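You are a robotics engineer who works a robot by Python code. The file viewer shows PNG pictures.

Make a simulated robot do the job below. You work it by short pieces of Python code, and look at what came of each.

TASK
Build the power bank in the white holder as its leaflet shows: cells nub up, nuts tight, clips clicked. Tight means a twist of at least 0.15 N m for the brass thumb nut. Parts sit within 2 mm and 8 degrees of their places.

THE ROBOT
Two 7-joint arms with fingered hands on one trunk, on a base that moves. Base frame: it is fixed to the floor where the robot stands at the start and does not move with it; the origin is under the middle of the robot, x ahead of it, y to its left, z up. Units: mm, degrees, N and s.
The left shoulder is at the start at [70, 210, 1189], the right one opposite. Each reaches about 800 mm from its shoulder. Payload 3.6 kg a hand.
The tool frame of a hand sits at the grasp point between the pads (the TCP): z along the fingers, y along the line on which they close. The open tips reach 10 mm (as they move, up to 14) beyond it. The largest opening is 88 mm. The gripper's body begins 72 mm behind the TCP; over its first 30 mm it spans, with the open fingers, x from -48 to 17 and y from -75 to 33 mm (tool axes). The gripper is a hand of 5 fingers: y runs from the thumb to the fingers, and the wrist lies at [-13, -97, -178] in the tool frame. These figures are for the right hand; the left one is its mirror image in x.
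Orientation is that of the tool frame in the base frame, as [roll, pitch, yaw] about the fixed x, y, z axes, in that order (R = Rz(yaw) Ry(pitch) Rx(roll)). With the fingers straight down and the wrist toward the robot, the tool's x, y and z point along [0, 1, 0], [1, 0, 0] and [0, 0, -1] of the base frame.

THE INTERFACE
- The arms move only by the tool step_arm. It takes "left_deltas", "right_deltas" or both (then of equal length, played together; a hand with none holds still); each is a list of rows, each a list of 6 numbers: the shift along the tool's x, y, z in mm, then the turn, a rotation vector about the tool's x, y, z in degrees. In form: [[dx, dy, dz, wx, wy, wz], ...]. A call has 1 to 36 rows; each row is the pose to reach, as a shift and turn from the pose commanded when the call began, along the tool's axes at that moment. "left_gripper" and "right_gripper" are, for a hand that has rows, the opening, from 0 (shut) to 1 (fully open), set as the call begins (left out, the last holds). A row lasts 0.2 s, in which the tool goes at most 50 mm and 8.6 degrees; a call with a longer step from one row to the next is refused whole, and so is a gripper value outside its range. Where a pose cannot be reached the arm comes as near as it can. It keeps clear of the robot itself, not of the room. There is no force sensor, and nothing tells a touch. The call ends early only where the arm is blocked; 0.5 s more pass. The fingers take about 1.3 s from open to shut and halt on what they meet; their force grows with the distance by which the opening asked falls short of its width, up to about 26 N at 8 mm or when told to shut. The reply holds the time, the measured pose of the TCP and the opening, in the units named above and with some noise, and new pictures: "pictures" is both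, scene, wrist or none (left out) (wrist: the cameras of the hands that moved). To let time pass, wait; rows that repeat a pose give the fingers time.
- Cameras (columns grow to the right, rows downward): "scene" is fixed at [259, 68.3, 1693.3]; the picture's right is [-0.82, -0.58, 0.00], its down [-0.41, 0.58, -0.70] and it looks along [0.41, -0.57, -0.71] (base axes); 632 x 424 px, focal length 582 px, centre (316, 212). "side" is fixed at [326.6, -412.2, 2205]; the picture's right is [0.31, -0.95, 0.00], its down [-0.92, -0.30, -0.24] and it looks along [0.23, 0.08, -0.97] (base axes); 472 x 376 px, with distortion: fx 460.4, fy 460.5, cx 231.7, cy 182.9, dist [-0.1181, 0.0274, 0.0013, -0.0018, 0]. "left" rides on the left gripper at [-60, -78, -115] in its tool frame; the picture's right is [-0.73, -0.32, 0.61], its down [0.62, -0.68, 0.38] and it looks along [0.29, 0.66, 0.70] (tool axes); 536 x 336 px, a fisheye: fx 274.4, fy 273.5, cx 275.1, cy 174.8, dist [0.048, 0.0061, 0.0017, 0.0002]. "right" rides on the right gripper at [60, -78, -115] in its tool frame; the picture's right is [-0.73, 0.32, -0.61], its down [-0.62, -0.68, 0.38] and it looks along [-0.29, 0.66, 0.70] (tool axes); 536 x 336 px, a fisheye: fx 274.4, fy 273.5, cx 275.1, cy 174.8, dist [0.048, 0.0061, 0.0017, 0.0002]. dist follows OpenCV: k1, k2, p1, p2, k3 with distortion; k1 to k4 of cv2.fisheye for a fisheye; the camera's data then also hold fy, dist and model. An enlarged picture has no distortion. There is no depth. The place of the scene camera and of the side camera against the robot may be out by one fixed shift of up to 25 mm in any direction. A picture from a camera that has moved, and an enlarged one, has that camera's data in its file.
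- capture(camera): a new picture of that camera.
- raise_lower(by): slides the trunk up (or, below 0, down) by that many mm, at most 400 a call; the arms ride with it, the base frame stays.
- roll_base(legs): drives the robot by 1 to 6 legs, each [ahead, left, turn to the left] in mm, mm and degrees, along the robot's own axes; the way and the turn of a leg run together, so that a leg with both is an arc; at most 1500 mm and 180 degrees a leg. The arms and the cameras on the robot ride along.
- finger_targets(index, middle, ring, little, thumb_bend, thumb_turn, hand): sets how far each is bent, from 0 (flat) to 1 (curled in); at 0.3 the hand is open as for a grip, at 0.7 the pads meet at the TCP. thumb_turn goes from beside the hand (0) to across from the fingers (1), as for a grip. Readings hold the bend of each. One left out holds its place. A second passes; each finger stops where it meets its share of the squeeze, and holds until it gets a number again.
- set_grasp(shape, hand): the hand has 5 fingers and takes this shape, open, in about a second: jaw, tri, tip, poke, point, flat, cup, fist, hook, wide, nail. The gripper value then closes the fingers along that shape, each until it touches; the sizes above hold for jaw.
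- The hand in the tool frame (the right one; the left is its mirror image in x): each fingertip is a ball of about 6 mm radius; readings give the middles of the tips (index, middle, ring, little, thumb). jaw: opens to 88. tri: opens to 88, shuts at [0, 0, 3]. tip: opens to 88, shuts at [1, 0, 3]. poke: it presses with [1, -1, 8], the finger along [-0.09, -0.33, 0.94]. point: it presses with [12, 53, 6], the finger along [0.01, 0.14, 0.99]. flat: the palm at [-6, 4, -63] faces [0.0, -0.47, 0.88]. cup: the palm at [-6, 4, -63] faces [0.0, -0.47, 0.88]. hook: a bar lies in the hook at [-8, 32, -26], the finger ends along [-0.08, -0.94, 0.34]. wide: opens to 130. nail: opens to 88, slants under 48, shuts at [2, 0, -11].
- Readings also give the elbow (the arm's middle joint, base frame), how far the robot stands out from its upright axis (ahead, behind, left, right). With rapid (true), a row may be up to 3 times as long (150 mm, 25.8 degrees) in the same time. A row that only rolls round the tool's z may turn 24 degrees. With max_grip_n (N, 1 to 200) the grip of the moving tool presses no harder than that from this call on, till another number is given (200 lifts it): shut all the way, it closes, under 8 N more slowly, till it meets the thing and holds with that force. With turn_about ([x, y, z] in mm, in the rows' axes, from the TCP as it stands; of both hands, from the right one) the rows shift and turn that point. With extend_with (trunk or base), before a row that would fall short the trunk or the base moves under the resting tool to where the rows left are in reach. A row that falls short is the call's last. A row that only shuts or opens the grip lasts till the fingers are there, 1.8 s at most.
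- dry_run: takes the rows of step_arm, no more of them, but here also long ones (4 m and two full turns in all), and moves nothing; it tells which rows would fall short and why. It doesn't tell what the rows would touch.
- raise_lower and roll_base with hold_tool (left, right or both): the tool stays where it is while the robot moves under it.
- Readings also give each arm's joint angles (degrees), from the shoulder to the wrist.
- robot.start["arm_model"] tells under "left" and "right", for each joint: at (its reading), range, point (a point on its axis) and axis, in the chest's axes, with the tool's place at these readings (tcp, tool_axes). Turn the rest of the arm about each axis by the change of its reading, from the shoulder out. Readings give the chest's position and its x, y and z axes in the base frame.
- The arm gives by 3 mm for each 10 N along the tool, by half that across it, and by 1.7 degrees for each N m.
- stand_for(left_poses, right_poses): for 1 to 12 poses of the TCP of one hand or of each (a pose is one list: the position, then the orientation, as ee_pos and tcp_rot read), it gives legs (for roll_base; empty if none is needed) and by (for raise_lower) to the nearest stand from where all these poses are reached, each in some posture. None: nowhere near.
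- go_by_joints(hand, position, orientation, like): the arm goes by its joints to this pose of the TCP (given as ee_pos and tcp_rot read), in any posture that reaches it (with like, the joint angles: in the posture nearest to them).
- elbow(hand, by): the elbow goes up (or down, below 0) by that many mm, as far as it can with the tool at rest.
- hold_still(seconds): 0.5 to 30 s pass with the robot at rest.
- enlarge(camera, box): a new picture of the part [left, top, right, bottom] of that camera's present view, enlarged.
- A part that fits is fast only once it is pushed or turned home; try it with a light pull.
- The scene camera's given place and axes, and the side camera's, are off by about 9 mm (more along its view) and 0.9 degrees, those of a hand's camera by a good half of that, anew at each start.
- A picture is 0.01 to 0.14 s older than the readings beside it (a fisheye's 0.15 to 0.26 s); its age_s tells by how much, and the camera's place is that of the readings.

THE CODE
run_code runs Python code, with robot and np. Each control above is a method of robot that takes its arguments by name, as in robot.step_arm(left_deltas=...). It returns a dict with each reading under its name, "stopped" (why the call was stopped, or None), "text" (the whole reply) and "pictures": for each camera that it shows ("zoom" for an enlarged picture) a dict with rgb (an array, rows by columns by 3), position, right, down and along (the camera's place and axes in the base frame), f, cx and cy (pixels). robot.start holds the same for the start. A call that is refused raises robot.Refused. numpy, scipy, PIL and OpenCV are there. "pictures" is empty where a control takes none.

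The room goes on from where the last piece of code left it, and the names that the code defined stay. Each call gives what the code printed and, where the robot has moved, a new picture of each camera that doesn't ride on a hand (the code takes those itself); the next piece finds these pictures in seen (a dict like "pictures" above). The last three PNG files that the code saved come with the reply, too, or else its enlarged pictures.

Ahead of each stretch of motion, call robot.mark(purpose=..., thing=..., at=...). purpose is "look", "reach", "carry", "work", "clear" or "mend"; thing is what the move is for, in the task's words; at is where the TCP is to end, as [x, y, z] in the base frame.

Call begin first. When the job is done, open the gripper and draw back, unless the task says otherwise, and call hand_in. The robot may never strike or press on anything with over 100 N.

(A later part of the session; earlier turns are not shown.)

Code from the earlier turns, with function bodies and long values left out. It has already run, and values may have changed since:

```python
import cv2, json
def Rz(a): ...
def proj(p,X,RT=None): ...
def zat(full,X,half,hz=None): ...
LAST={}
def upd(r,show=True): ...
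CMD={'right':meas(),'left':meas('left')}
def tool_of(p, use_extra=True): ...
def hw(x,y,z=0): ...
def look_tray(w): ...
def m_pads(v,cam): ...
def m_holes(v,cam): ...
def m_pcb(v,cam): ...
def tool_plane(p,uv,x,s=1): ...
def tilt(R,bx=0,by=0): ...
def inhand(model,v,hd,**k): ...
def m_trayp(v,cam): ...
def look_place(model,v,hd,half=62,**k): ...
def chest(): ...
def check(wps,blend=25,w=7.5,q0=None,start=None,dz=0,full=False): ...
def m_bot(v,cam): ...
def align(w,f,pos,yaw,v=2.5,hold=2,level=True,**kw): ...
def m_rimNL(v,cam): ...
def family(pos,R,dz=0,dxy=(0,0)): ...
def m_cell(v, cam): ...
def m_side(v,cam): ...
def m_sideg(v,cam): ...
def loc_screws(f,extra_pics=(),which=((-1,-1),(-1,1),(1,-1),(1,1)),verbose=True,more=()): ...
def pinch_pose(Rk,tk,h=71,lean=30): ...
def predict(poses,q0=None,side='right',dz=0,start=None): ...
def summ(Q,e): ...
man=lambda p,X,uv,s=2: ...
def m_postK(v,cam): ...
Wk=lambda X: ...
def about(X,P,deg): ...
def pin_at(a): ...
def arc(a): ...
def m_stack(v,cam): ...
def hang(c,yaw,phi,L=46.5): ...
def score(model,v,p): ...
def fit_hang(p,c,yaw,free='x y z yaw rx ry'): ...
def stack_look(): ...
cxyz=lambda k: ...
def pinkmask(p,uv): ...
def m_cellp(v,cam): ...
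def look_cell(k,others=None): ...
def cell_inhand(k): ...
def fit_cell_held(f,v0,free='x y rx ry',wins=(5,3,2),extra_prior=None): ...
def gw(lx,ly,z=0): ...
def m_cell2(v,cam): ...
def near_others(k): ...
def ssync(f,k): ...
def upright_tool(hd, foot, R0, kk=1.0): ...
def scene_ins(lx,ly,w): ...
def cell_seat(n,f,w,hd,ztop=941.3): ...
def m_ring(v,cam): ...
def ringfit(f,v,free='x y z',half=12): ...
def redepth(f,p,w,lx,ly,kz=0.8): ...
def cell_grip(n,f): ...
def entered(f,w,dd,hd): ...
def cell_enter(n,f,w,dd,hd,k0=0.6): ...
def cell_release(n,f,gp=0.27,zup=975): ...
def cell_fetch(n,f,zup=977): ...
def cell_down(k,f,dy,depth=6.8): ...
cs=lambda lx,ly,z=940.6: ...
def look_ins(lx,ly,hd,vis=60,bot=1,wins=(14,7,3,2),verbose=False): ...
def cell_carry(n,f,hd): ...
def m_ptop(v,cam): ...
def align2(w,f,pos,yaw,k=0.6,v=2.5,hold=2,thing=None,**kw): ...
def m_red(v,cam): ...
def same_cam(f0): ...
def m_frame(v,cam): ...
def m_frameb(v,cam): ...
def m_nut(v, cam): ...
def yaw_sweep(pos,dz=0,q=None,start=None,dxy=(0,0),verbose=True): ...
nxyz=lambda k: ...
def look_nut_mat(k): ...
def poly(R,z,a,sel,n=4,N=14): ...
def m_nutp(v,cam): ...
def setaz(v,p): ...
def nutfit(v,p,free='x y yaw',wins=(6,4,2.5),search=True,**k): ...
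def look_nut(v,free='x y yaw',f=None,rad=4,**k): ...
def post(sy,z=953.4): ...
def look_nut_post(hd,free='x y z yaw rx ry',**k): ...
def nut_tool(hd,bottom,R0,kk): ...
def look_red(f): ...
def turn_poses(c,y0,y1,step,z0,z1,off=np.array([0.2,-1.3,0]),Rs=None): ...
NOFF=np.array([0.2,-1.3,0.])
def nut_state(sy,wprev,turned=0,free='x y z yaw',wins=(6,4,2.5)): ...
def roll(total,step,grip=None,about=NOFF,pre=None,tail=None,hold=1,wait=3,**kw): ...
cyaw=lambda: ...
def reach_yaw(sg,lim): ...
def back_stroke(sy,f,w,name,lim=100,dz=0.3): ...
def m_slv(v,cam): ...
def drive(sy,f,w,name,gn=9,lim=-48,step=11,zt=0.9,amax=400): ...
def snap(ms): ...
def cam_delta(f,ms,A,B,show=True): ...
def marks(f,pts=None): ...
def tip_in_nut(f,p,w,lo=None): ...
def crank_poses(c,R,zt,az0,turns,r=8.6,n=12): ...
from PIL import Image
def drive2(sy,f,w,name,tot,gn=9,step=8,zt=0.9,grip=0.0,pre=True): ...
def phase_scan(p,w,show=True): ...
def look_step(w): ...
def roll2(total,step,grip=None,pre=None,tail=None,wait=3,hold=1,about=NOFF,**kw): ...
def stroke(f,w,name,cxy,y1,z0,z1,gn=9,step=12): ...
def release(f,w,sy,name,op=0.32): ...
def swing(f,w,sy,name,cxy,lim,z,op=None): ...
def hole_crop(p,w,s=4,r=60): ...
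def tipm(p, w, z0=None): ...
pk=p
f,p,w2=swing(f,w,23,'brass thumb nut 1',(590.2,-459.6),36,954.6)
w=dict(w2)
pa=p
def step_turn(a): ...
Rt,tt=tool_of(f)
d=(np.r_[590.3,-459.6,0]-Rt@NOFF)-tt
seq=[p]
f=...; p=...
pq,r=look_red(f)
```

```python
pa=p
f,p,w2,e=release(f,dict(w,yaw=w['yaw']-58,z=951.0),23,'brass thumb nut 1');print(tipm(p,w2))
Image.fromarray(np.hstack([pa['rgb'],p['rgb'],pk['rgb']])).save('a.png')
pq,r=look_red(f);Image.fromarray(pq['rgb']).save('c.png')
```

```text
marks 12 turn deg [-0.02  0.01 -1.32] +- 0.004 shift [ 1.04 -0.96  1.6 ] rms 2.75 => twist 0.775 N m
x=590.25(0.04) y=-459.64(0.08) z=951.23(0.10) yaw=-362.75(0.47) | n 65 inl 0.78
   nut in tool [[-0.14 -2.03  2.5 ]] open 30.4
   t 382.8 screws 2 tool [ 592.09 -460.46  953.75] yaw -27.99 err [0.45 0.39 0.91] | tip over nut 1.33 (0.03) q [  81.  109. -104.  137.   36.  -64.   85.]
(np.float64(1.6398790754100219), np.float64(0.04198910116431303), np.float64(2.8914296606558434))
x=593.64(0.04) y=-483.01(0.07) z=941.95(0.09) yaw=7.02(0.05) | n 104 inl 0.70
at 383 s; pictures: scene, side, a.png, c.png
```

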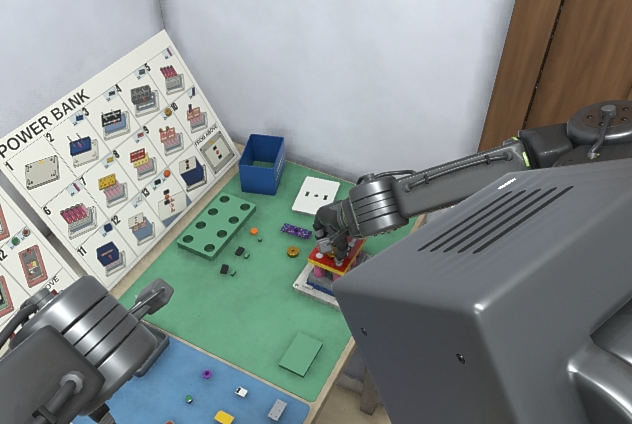

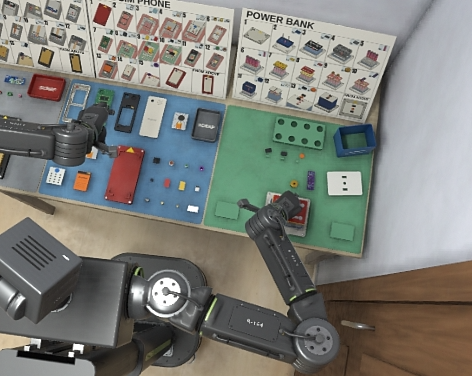

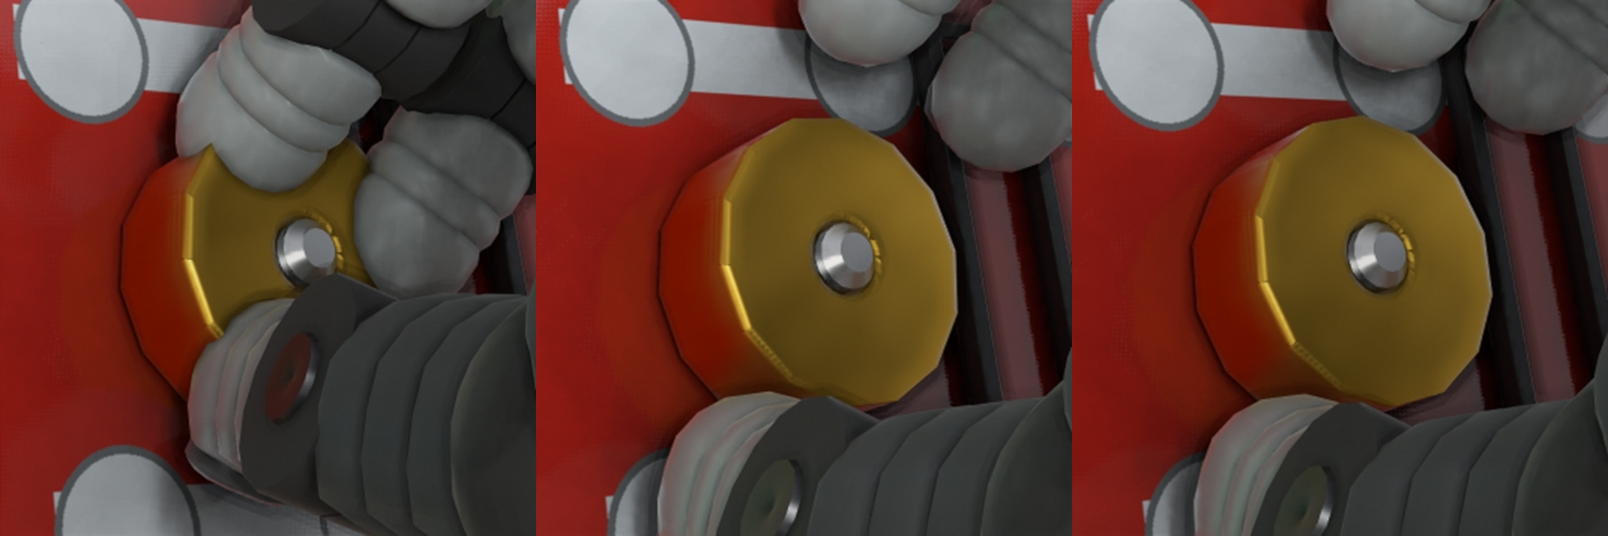

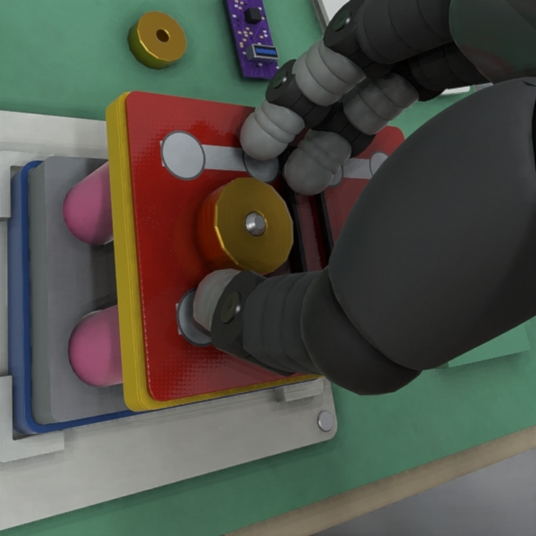

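```python
TIPH=1.6;w=dict(w2)
f,p,w2=swing(f,w,23,'brass thumb nut 1',(590.3,-459.5),100,955.0);print('moved on return',w2['yaw']-w['yaw'],tipm(p,w2));w=dict(w2);pa=p
f,p=stroke(f,w,'brass thumb nut 1',(590.3,-459.4),-10,953.7,953.0);pb=p
f,p,w2,e=release(f,dict(w,yaw=w['yaw']-105,z=951.0),23,'brass thumb nut 1');print(tipm(p,w2))
Image.fromarray(np.hstack([pa['rgb'],pb['rgb'],p['rgb']])).save('a.png')
```

```text
x=590.65(0.04) y=-459.30(0.08) z=950.78(0.11) yaw=-362.61(0.47) | n 64 inl 0.61
   nut in tool [[ 0.2  -0.62  2.7 ]] open 27.8
   t 385.0 screws 2 tool [ 590.76 -458.68  953.49] yaw 98.59 err [ 0.57 -0.01 -0.35] | tip over nut 1.52 (0.03) q [ 77.  96. -94.  97. 128. -74. -99.]
moved on return 0.14619200524703047 (np.float64(1.7173981972052843), np.float64(0.08932791006245085), np.float64(2.930388812809887))
cmd yaw -10.00 cam yaw -9.03 lag 0.96 err [0.37 0.2  2.23] open 10.7 [[5.8, 7.4, 2.7], [-7.6, 8.7, 3.3]] [0.3, -10.1, 0.5]
marks 12 turn deg [-0.09  0.01 -1.14] +- 0.005 shift [ 0.13 -0.12 -1.98] rms 2.39 => twist 0.671 N m
x=589.68(0.06) y=-459.11(0.06) z=951.97(0.11) yaw=-473.39(0.47) | n 64 inl 0.73
   nut in tool [[ 0.42 -2.17  1.7 ]] open 28.3
   t 390.7 screws 3 tool [ 591.74 -459.91  953.68] yaw -10.19 err [0.54 0.14 0.38] | tip over nut 1.73 (0.05) q [ 74. 113. -98. 134.  41. -47.  66.]
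(np.float64(1.7934431757345237), np.float64(0.025401413966938506), np.float64(2.910491279710365))
at 391 s; pictures: scene, side, a.png
```

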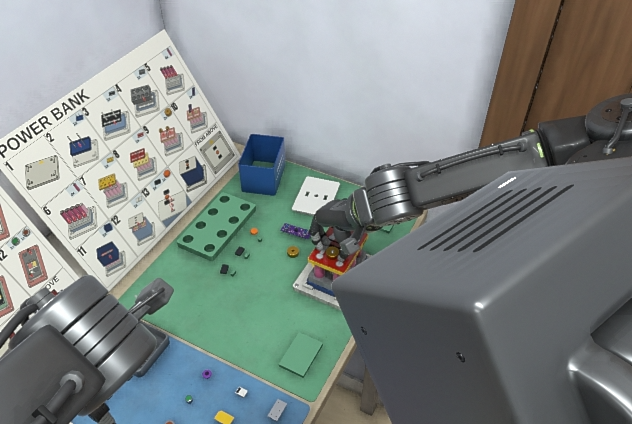

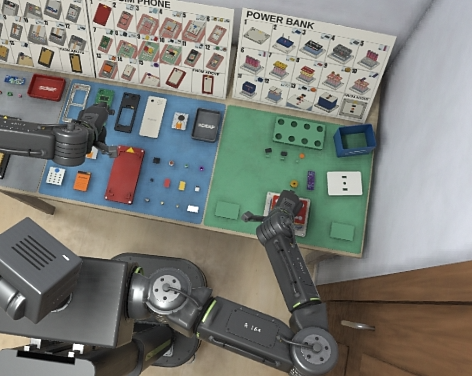

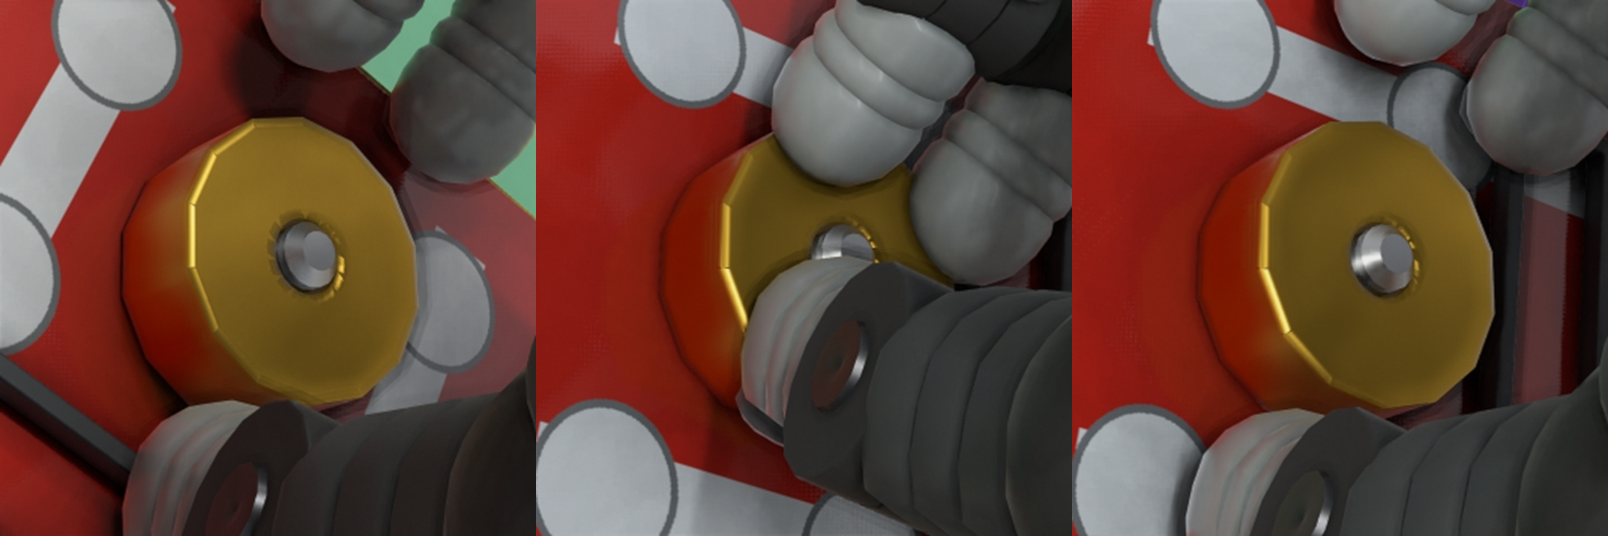

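```python
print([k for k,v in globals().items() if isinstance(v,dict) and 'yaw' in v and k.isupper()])
for k in ['H','G','RD','RD2']: print(k,globals()[k])
ims=[]
for sx,sy in[(-1,1),(1,1),(-1,-1)]:
    q=zat(f,hw(36*sx,51*sy,5),16,6)
    if q is not None: ims.append(cv2.resize(q['rgb'],(536,536)))
Image.fromarray(np.hstack(ims)).save('a.png')
Image.fromarray(f['rgb']).resize((1072,672)).save('b.png')
```

```text
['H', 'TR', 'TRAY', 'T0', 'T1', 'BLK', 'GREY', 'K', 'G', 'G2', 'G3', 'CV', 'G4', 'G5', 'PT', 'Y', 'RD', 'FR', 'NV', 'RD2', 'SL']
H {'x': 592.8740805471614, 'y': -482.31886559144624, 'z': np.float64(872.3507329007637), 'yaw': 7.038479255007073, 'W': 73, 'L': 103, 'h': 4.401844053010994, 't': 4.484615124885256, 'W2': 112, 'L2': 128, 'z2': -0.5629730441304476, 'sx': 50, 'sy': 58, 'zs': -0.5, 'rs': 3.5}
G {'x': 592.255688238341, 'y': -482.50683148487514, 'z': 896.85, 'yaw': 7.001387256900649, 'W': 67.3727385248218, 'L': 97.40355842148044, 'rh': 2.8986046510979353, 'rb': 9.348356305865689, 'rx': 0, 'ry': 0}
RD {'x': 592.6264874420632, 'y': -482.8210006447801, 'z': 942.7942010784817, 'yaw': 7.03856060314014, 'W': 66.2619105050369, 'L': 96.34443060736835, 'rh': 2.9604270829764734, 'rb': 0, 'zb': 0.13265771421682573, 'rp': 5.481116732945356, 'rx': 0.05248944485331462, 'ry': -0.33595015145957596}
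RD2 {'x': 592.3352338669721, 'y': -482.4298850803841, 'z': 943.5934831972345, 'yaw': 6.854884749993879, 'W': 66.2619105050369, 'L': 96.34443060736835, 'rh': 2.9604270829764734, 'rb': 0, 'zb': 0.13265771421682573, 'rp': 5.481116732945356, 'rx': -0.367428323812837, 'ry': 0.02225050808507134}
at 391 s; pictures: a.png, b.png
```

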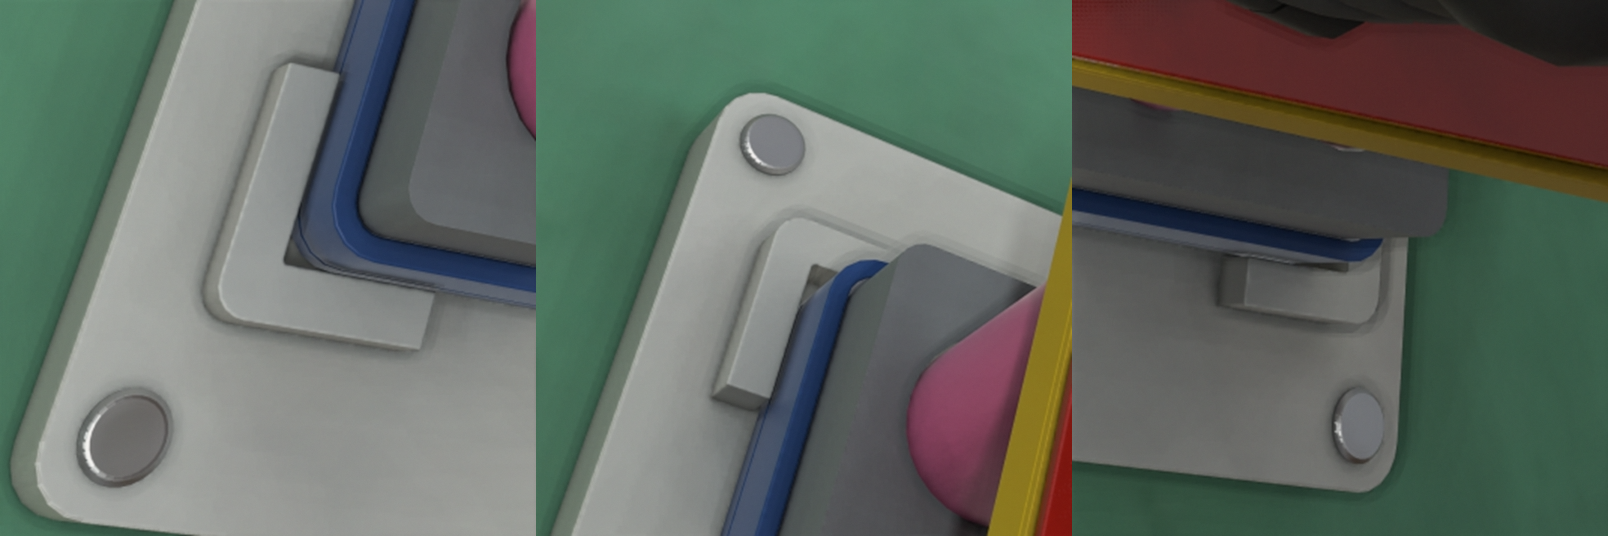

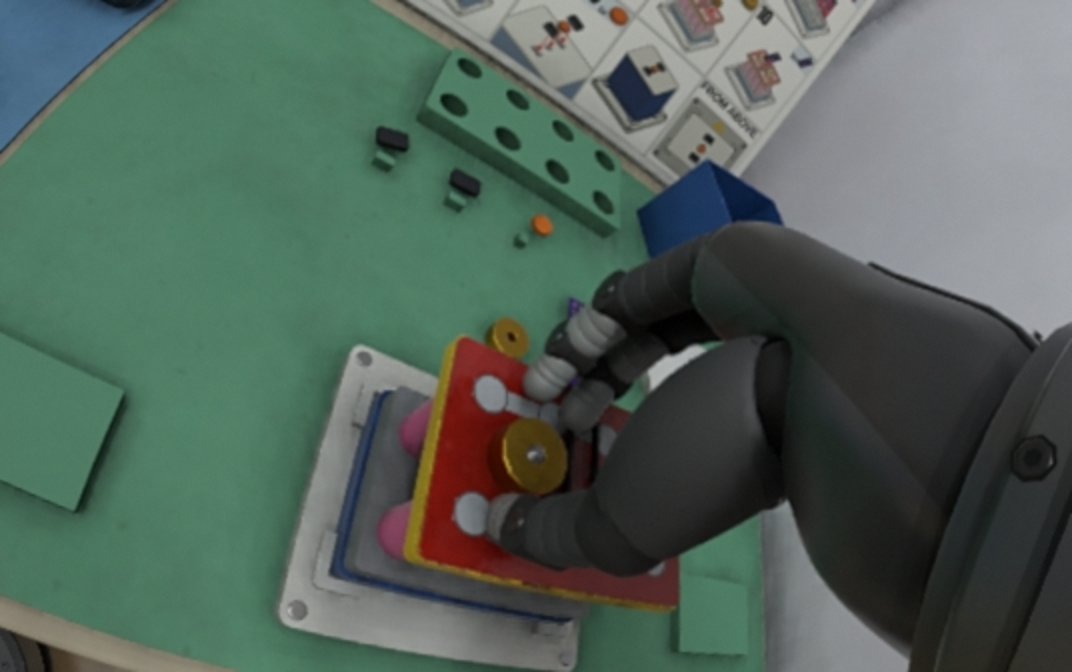

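```python
TIPH=1.7;w=dict(w2,z=951.0,x=590.2,y=-459.5)
f,p,w2=swing(f,w,23,'brass thumb nut 1',(590.3,-459.5),26,953.6);print('moved on return',w2['yaw']-w['yaw'],tipm(p,w2));w=dict(w2)
Rt,tt=tool_of(f);d=(np.r_[590.3,-459.6,0]-Rt@NOFF)-tt;d[:2]*=0.6;d[2]=(952.2-tt[2])*0.8;print(d)
robot.mark(purpose='work',thing='brass thumb nut 1',at=list(map(float,CMD['right'][1]+d)))
seq=[p]
roll2(10,10,grip=0.0,pre=d,wait=5,max_grip_n=14,hold=1)
f,p=look_step(w);seq.append(p)
for i in range(2):
    step_turn(10);f,p=look_step(w);seq.append(p)
Image.fromarray(np.vstack([np.hstack([q['rgb'] for q in seq[:2]]),np.hstack([q['rgb'] for q in seq[2:4]])])).save('a.png')
pq,r=look_red(f)
```

```text
x=589.87(0.08) y=-459.39(0.02) z=951.48(0.10) yaw=-473.15(0.45) | n 65 inl 0.82
   nut in tool [[ 1.11 -1.44  2.  ]] open 27.2
   t 392.1 screws 2 tool [ 591.65 -459.75  953.49] yaw 25.95 err [ 0.55 -0.51  0.25] | tip over nut 1.78 (0.06) q [ 61. 114. -90. 123.  89. -25.  -6.]
moved on return 0.2387374833499507 (np.float64(1.794115155421423), np.float64(0.04644655323408772), np.float64(2.932506230306335))
[-0.06  0.33 -1.03]
cmd yaw 16.00 cam yaw 15.73 lag -0.27 err [-0.28  0.77  0.04] open 11.8 [[6.5, 8.4, 2.7], [-7.7, 9.6, 2.9]] [0.1, -12.8, 2.1]
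cmd yaw 6.00 cam yaw 6.01 lag 0.01 err [-0.12  0.97 -0.29] open 10.8 [[8.1, 8.4, 2.2], [-6.7, 9.9, 4.3]] [0.1, -12.8, 2.1]
cmd yaw -4.00 cam yaw -4.23 lag -0.23 err [-0.25  0.86  0.1 ] open 9.9 [[7.1, 8.0, 3.1], [-8.0, 10.0, 2.5]] [1.0, -10.5, 1.6]
x=593.28(0.04) y=-483.06(0.05) z=942.14(0.08) yaw=6.90(0.04) | n 141 inl 0.72
at 396 s; pictures: scene, side, a.png
```

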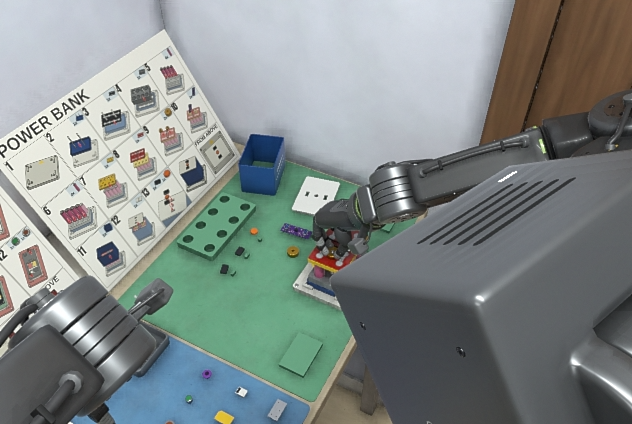

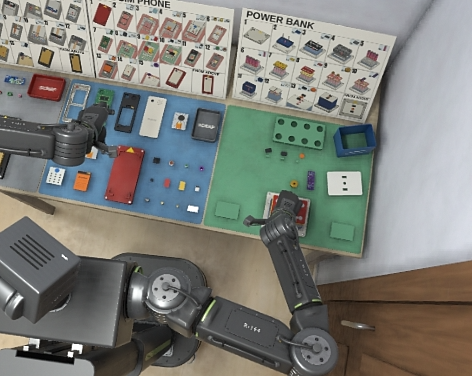

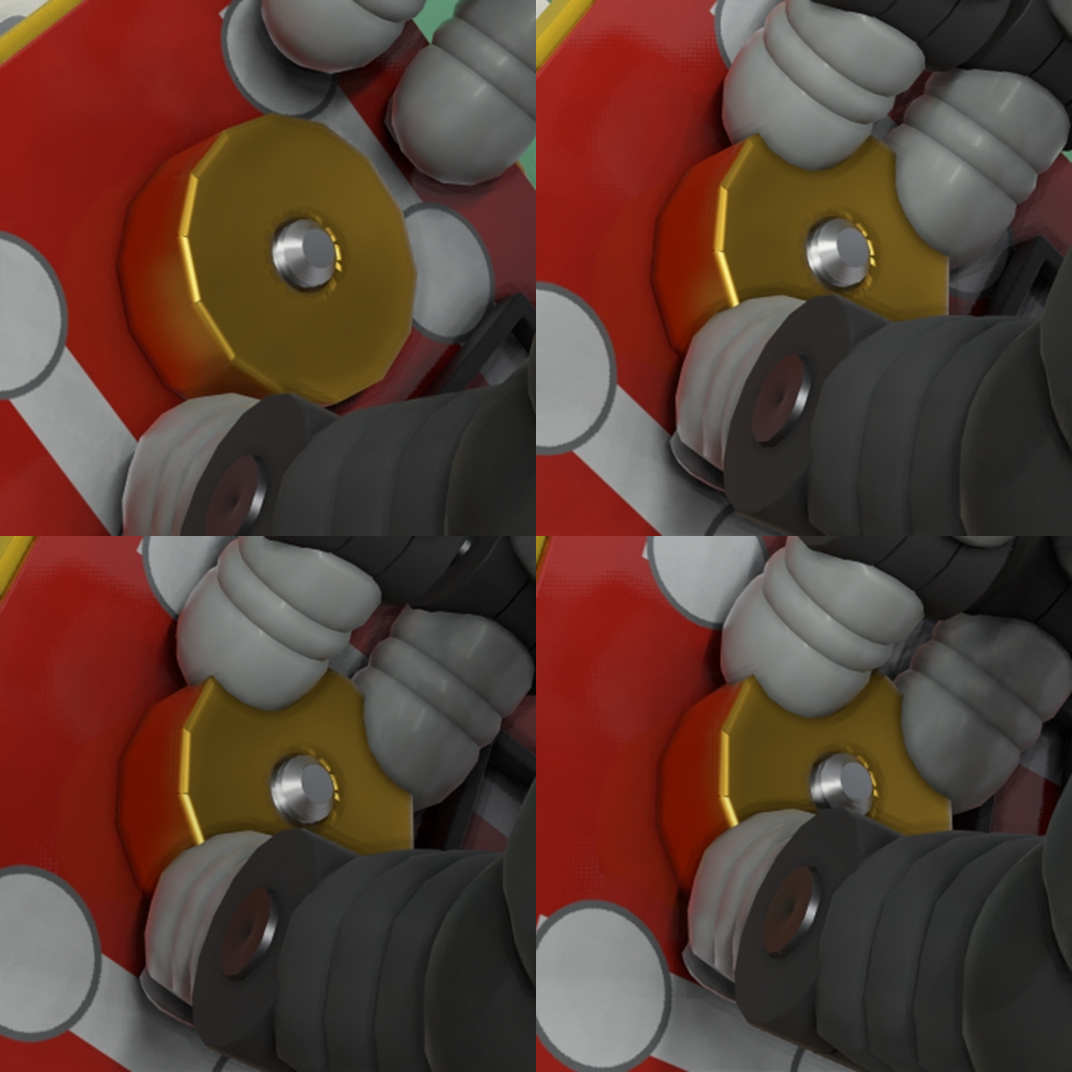

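```python
robot.mark(purpose='work',thing='brass thumb nut 1',at=list(map(float,CMD['right'][1])))
seq=[p]
step_turn(12);f,p=look_step(w);seq.append(p)
f,p,w2,e=release(f,dict(w,yaw=w['yaw']-34,z=951.0),23,'brass thumb nut 1');print(tipm(p,w2));seq.append(p)
Image.fromarray(np.hstack([q['rgb'] for q in seq])).save('a.png')
```

```text
cmd yaw -16.00 cam yaw -14.60 lag 1.40 err [-0.58  1.3   3.75] open 9.4 [[6.7, 9.3, 3.0], [-6.7, 11.9, 5.1]] [-0.8, -9.9, -0.5]
marks 13 turn deg [-0.11 -0.13 -1.51] +- 0.004 shift [ 0.21 -0.45 -3.14] rms 3.46 => twist 0.891 N m
x=589.84(0.06) y=-459.17(0.08) z=951.80(0.12) yaw=-504.76(0.53) | n 62 inl 0.69
   nut in tool [[ 0.05 -0.91  0.74]] open 41.2
   t 398.5 screws 3 tool [ 590.69 -459.47  952.54] yaw -16.10 err [-0.3   0.39  0.33] | tip over nut 1.77 (0.05) q [  74.  111. -100.  135.   37.  -52.   74.]
(np.float64(1.8133879866253437), np.float64(0.04324649516216614), np.float64(2.93160879332743))
at 399 s; pictures: scene, side, a.png
```

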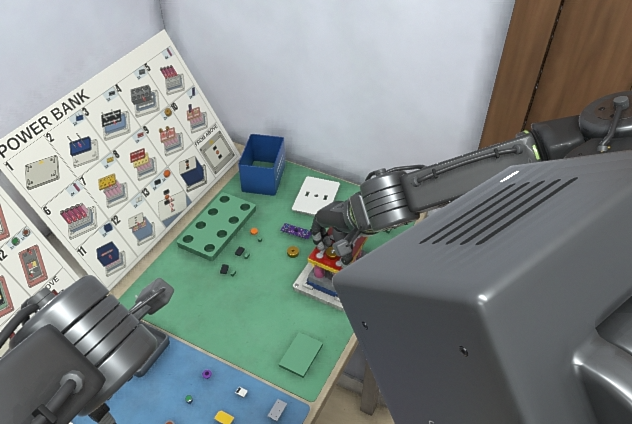

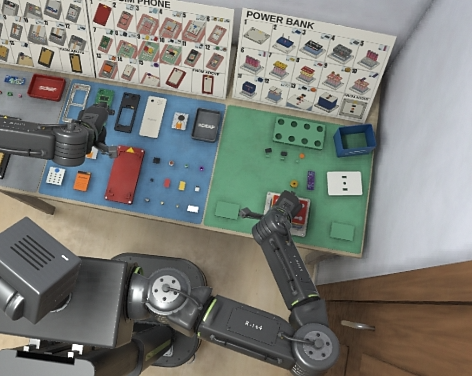

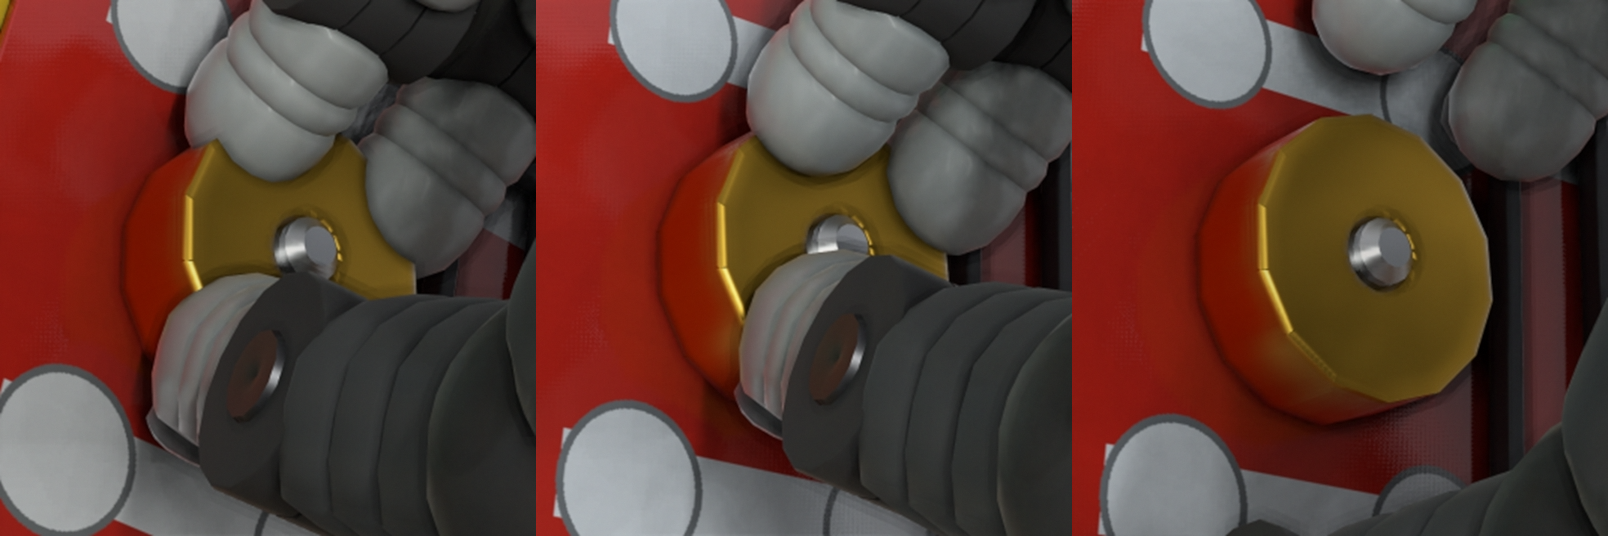

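```python
w=dict(w2,z=951.2,x=590.2,y=-459.5)
def lowswing(f,w,sy,name,cxy,y1,z,op=0.32,lift=1.5):
    Rt,tt=tool_of(f);d=(np.r_[cxy,0]-Rt@NOFF)-tt;d[:2]*=0.5;d[2]=(z-tt[2])*0.7
    R0,t0=CMD['right'];robot.mark(purpose='work',thing=name,at=list(map(float,t0+d)))
    total=cyaw()-y1;n=int(np.ceil(abs(total)/16))+1;wt=np.ones(n);wt[0]=wt[-1]=0.5;fr=np.cumsum(wt)/wt.sum()
    rows=[list(map(float,R0.T@(d*a+[0,0,lift*(1-a)])))+[0.,0.,float(a*total)] for a in np.r_[0,fr,1]]
    r=robot.step_arm(right_deltas=rows,turn_about=list(map(float,NOFF)),right_gripper=op);upd(r,False);R=R0@Rz(total);CMD['right']=(R,t0+d+R0@NOFF-R@NOFF)
    return nut_state(sy,w)
f,p,w2=lowswing(f,w,23,'brass thumb nut 1',(590.2,-459.5),37,951.6);print('moved on return',w2['yaw']-w['yaw'],tipm(p,w2),LAST['right_fingertips']);w=dict(w2)
Image.fromarray(p['rgb']).save('a.png')
```

```text
x=590.06(0.09) y=-459.62(0.01) z=951.39(0.11) yaw=-501.64(0.51) | n 63 inl 0.71
   nut in tool [[ 0.26 -1.05  0.48]] open 28.2
   t 400.6 screws 2 tool [ 591.05 -459.2   951.88] yaw 36.95 err [-0.25 -0.22  0.32] | tip over nut 1.83 (0.07) q [ 62. 112. -89. 119. 110. -28. -34.]
moved on return 3.117000703393842 (np.float64(1.8377723762242795), np.float64(0.05349548263903912), np.float64(2.953375646064444)) [[6.7, 20.3, 3.4], [-7.4, 20.0, 2.5], [-20.0, -5.7, -46.6], [-29.5, -5.8, -52.5], [0.5, -20.7, 2.8]]
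at 401 s; pictures: scene, side, a.png
```

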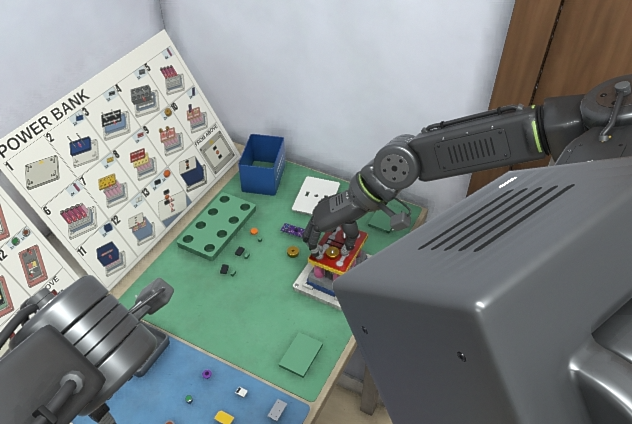

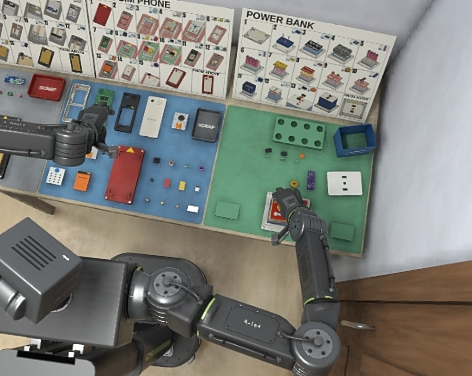

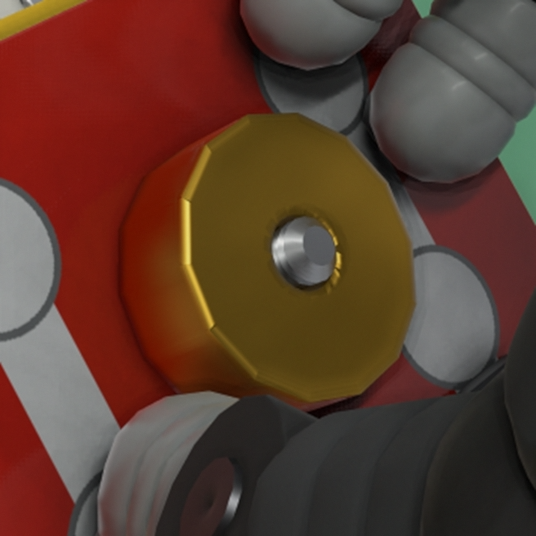

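```python
Rt,tt=tool_of(f);d=(np.r_[590.2,-459.6,0]-Rt@NOFF)-tt;d[:2]*=0.6;d[2]=-0.4;print(d)
robot.mark(purpose='work',thing='brass thumb nut 1',at=list(map(float,CMD['right'][1]+d)))
seq=[p]
roll2(11,11,grip=0.0,pre=d,wait=5,max_grip_n=11,hold=1)
f,p=look_step(w);seq.append(p)
for i in range(4):
    step_turn(10.5);f,p=look_step(w);seq.append(p)
    if (tool_of(f)[1]-CMD['right'][1])[2]>2: break
while len(seq)<6: seq.append(p)
Image.fromarray(np.vstack([np.hstack([q['rgb'] for q in seq[:3]]),np.hstack([q['rgb'] for q in seq[3:6]])])).save('a.png')
pq,r=look_red(f)
```

```text
[ 0.18  0.13 -0.4 ]
cmd yaw 26.00 cam yaw 25.76 lag -0.24 err [-1.07 -0.5  -0.39] open 7.9 [[7.2, 6.9, 4.1], [-7.7, 7.0, 2.1]] [-0.6, -12.1, 2.5]
cmd yaw 15.50 cam yaw 15.54 lag 0.04 err [-0.83  0.06 -0.24] open 5.2 [[8.1, 6.1, 3.9], [-8.2, 6.1, 3.3]] [-1.4, -11.3, 2.1]
cmd yaw 5.00 cam yaw 4.79 lag -0.21 err [-0.95  0.38 -0.2 ] open 5.3 [[7.7, 7.2, 3.2], [-8.2, 6.1, 3.3]] [-2.5, -11.8, 2.1]
cmd yaw -5.50 cam yaw -5.79 lag -0.29 err [-0.82  0.6  -0.3 ] open 5.3 [[7.7, 7.2, 3.2], [-7.5, 7.4, 3.0]] [-2.5, -11.8, 2.1]
cmd yaw -16.00 cam yaw -15.58 lag 0.42 err [-0.66  0.55 -0.04] open 5.3 [[7.7, 7.2, 3.2], [-7.5, 7.4, 3.0]] [-2.5, -11.8, 2.1]
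x=592.90(0.04) y=-483.10(0.07) z=942.12(0.10) yaw=6.09(0.05) | n 113 inl 0.70
at 407 s; pictures: scene, side, a.png
```

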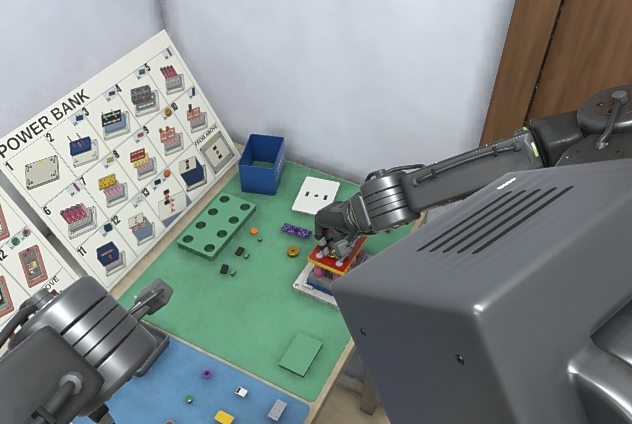

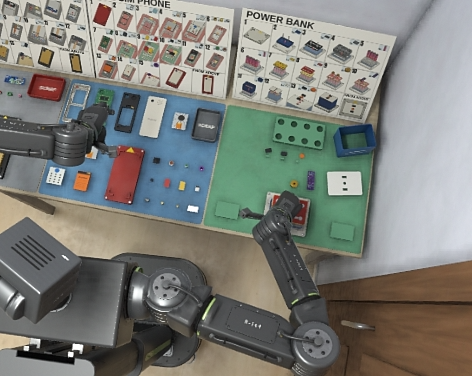

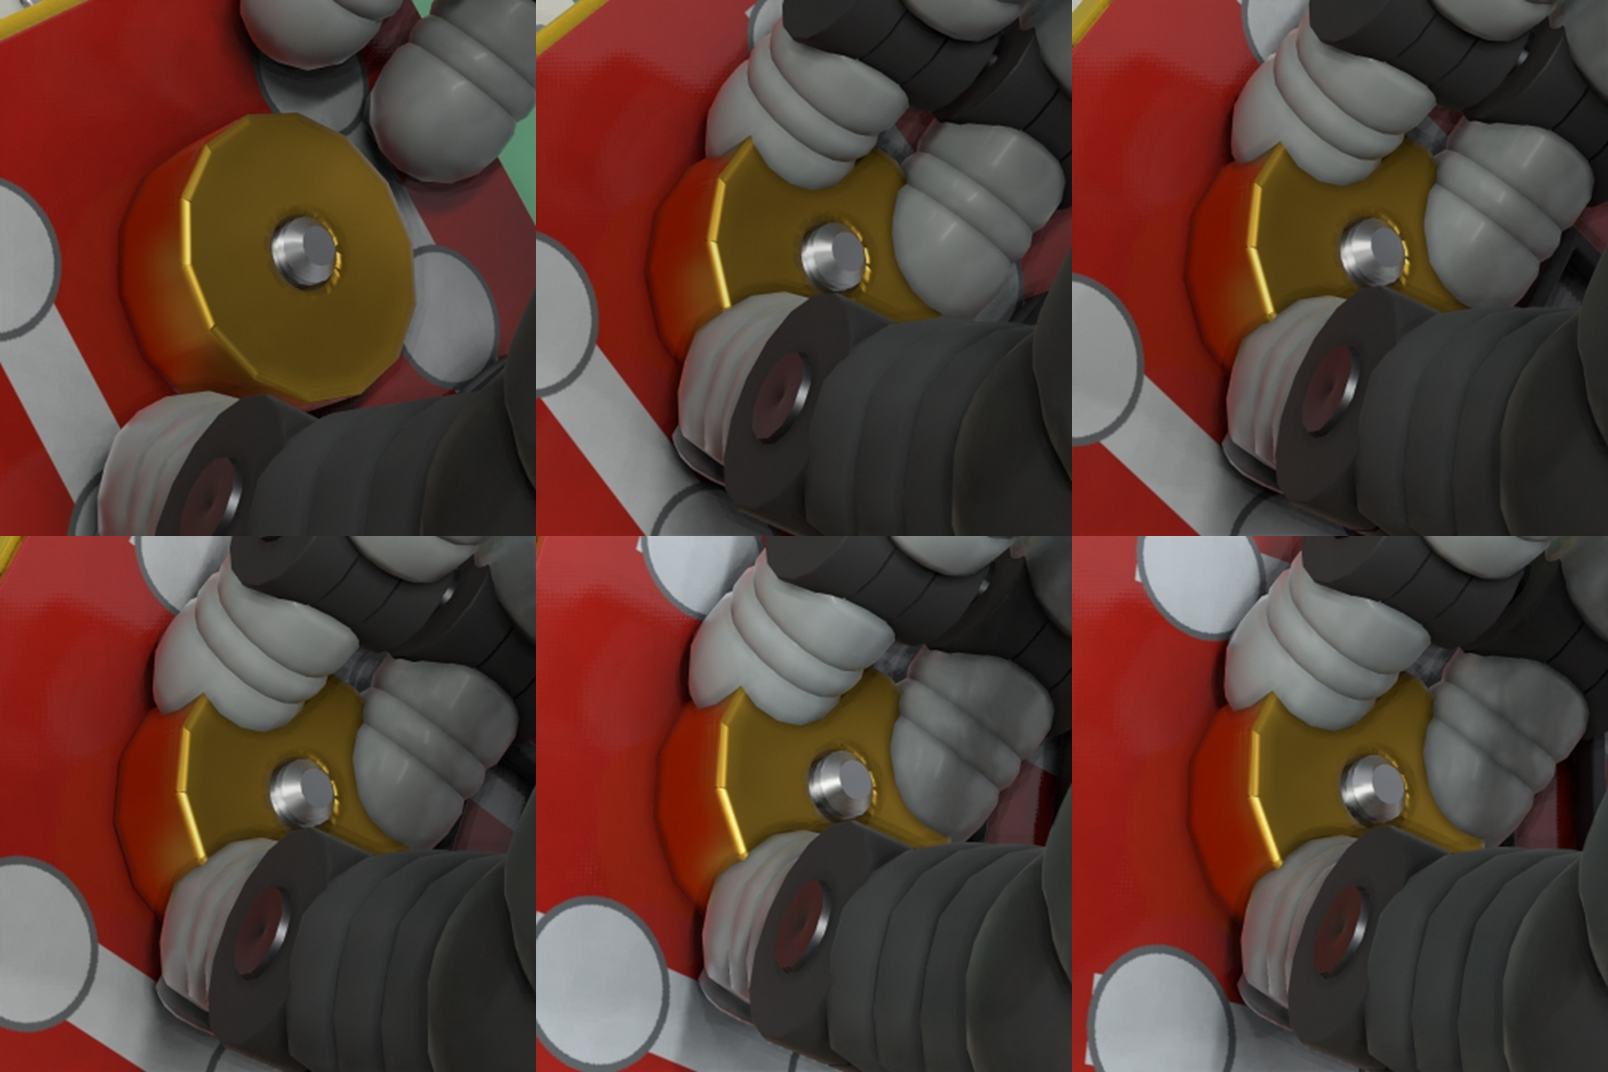

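```python
TIPH=1.8
f,p,w2,e=release(f,dict(w,yaw=w['yaw']-55,z=951.0),23,'brass thumb nut 1',op=0.28);print(tipm(p,w2));w=dict(w2);pk=p
f,p,w2=lowswing(f,w,23,'brass thumb nut 1',(590.0,-459.6),37,951.6,op=0.28);print('moved on return',w2['yaw']-w['yaw'],tipm(p,w2));w=dict(w2);pa=p
pq,r=look_red(f)
Image.fromarray(np.hstack([pk['rgb'],p['rgb']])).save('a.png')
```

```text
marks 13 turn deg [ 0.02 -0.15 -0.33] +- 0.004 shift [ 0.52 -0.24  0.32] rms 0.89 => twist 0.196 N m
x=589.97(0.06) y=-459.38(0.07) z=951.13(0.11) yaw=-559.30(0.47) | n 63 inl 0.76
   nut in tool [[-0.33 -1.18  0.31]] open 24.2
   t 408.3 screws 2 tool [ 591.19 -459.38  951.45] yaw -15.94 err [-0.33  0.64  0.3 ] | tip over nut 1.78 (0.07) q [ 68. 111. -95. 135.  37. -50.  76.]
(np.float64(1.84239275847915), np.float64(0.04867868395097192), np.float64(2.9600174351582558))
x=590.29(0.08) y=-459.50(0.01) z=951.04(0.10) yaw=-562.08(0.43) | n 63 inl 0.71
   nut in tool [[ 1.13 -1.43  0.82]] open 23.5
   t 410.2 screws 2 tool [ 592.1  -459.55  951.87] yaw 36.90 err [ 0.61 -0.32  0.61] | tip over nut 1.85 (0.08) q [ 56. 112. -85. 119. 111. -26. -35.]
moved on return -2.770828348519103 (np.float64(1.9614814396412612), np.float64(0.037601632073227816), np.float64(2.9646741414394837))
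x=593.22(0.04) y=-482.18(0.02) z=942.05(0.05) yaw=8.12(0.03) | n 180 inl 0.80
at 410 s; pictures: scene, side, a.png
```

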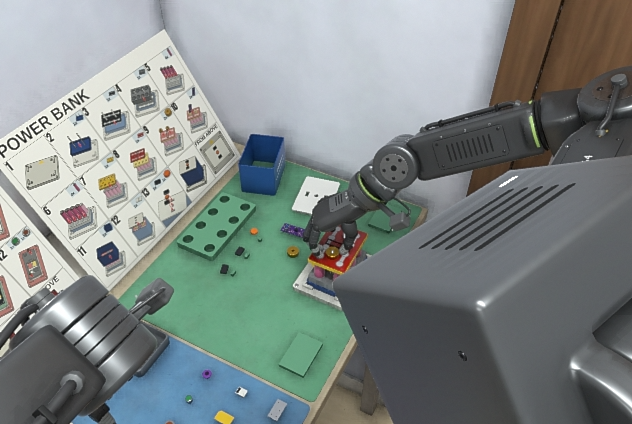

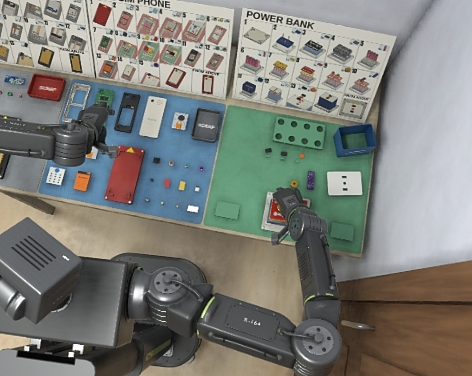

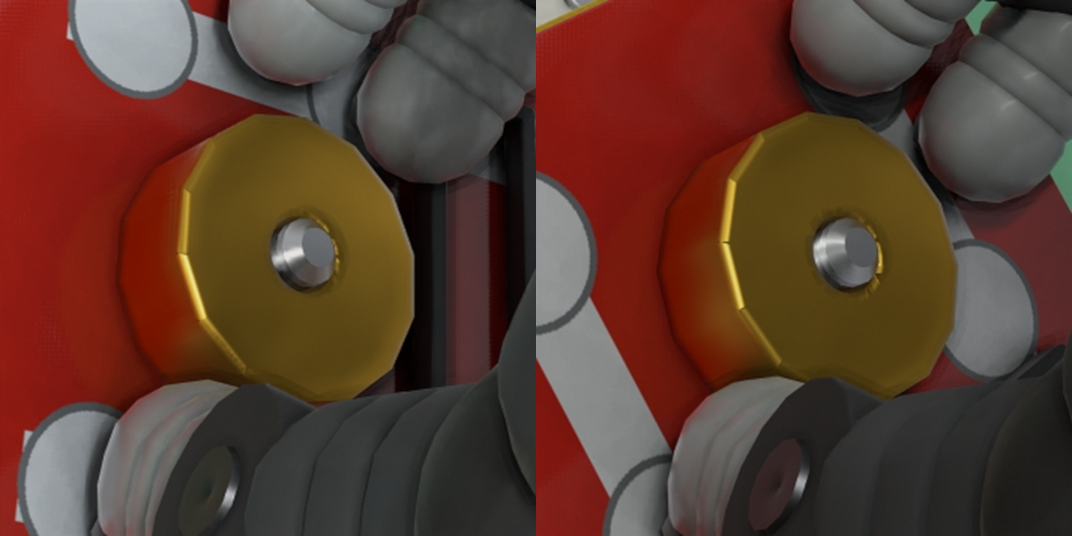

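```python
def stepstroke(f,w,name,cxy,z,steps,gn=11):
    Rt,tt=tool_of(f);d=(np.r_[cxy,0]-Rt@NOFF)-tt;d[:2]*=0.6;d[2]=(z-tt[2])*0.8
    robot.mark(purpose='work',thing=name,at=list(map(float,CMD['right'][1]+d)))
    seq=[]
    roll2(steps[0],11,grip=0.0,pre=d,wait=3,max_grip_n=gn,hold=1)
    f,p=look_step(w);seq.append(p)
    for a in steps[1:]:
        step_turn(a);f,p=look_step(w);seq.append(p)
        if (tool_of(f)[1]-CMD['right'][1])[2]>2: break
    return f,p,seq
def six(seq,name='a.png'):
    seq=list(seq)
    while len(seq)%3: seq.append(seq[-1])
    Image.fromarray(np.vstack([np.hstack([cv2.resize(q['rgb'],(536,536)) for q in seq[i:i+3]]) for i in range(0,len(seq),3)])).save(name)
f,p,seq=stepstroke(f,w,'brass thumb nut 1',(590.1,-459.5),951.5,[11,10.5,10.5,10.5,10.5])
six([pa]+seq);pq,r=look_red(f)
```

```text
cmd yaw 26.00 cam yaw 26.10 lag 0.10 err [-0.51 -0.44  1.1 ] open 9.7 [[6.9, 7.6, 3.1], [-7.8, 9.6, 2.4]] [0.4, -11.4, 1.7]
cmd yaw 15.50 cam yaw 15.46 lag -0.03 err [-1.43 -0.23  0.2 ] open 9.4 [[6.9, 7.6, 3.1], [-7.9, 8.2, 1.7]] [0.1, -9.3, 2.7]
cmd yaw 5.00 cam yaw 5.12 lag 0.12 err [-1.51  0.25 -0.36] open 8.4 [[6.9, 7.6, 3.1], [-7.9, 8.2, 1.7]] [-0.3, -11.5, 2.1]
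cmd yaw -5.50 cam yaw -4.11 lag 1.39 err [-1.27  0.55 -0.29] open 8.5 [[6.9, 7.6, 3.1], [-7.9, 8.2, 1.7]] [-0.3, -11.5, 2.1]
cmd yaw -16.00 cam yaw -16.33 lag -0.33 err [-1.47  0.42  0.45] open 8.9 [[6.6, 9.2, 3.4], [-8.3, 7.0, 2.1]] [-0.1, -10.2, 2.0]
x=592.96(0.04) y=-482.03(0.06) z=941.98(0.09) yaw=7.80(0.04) | n 121 inl 0.73
at 416 s; pictures: scene, side, a.png
```

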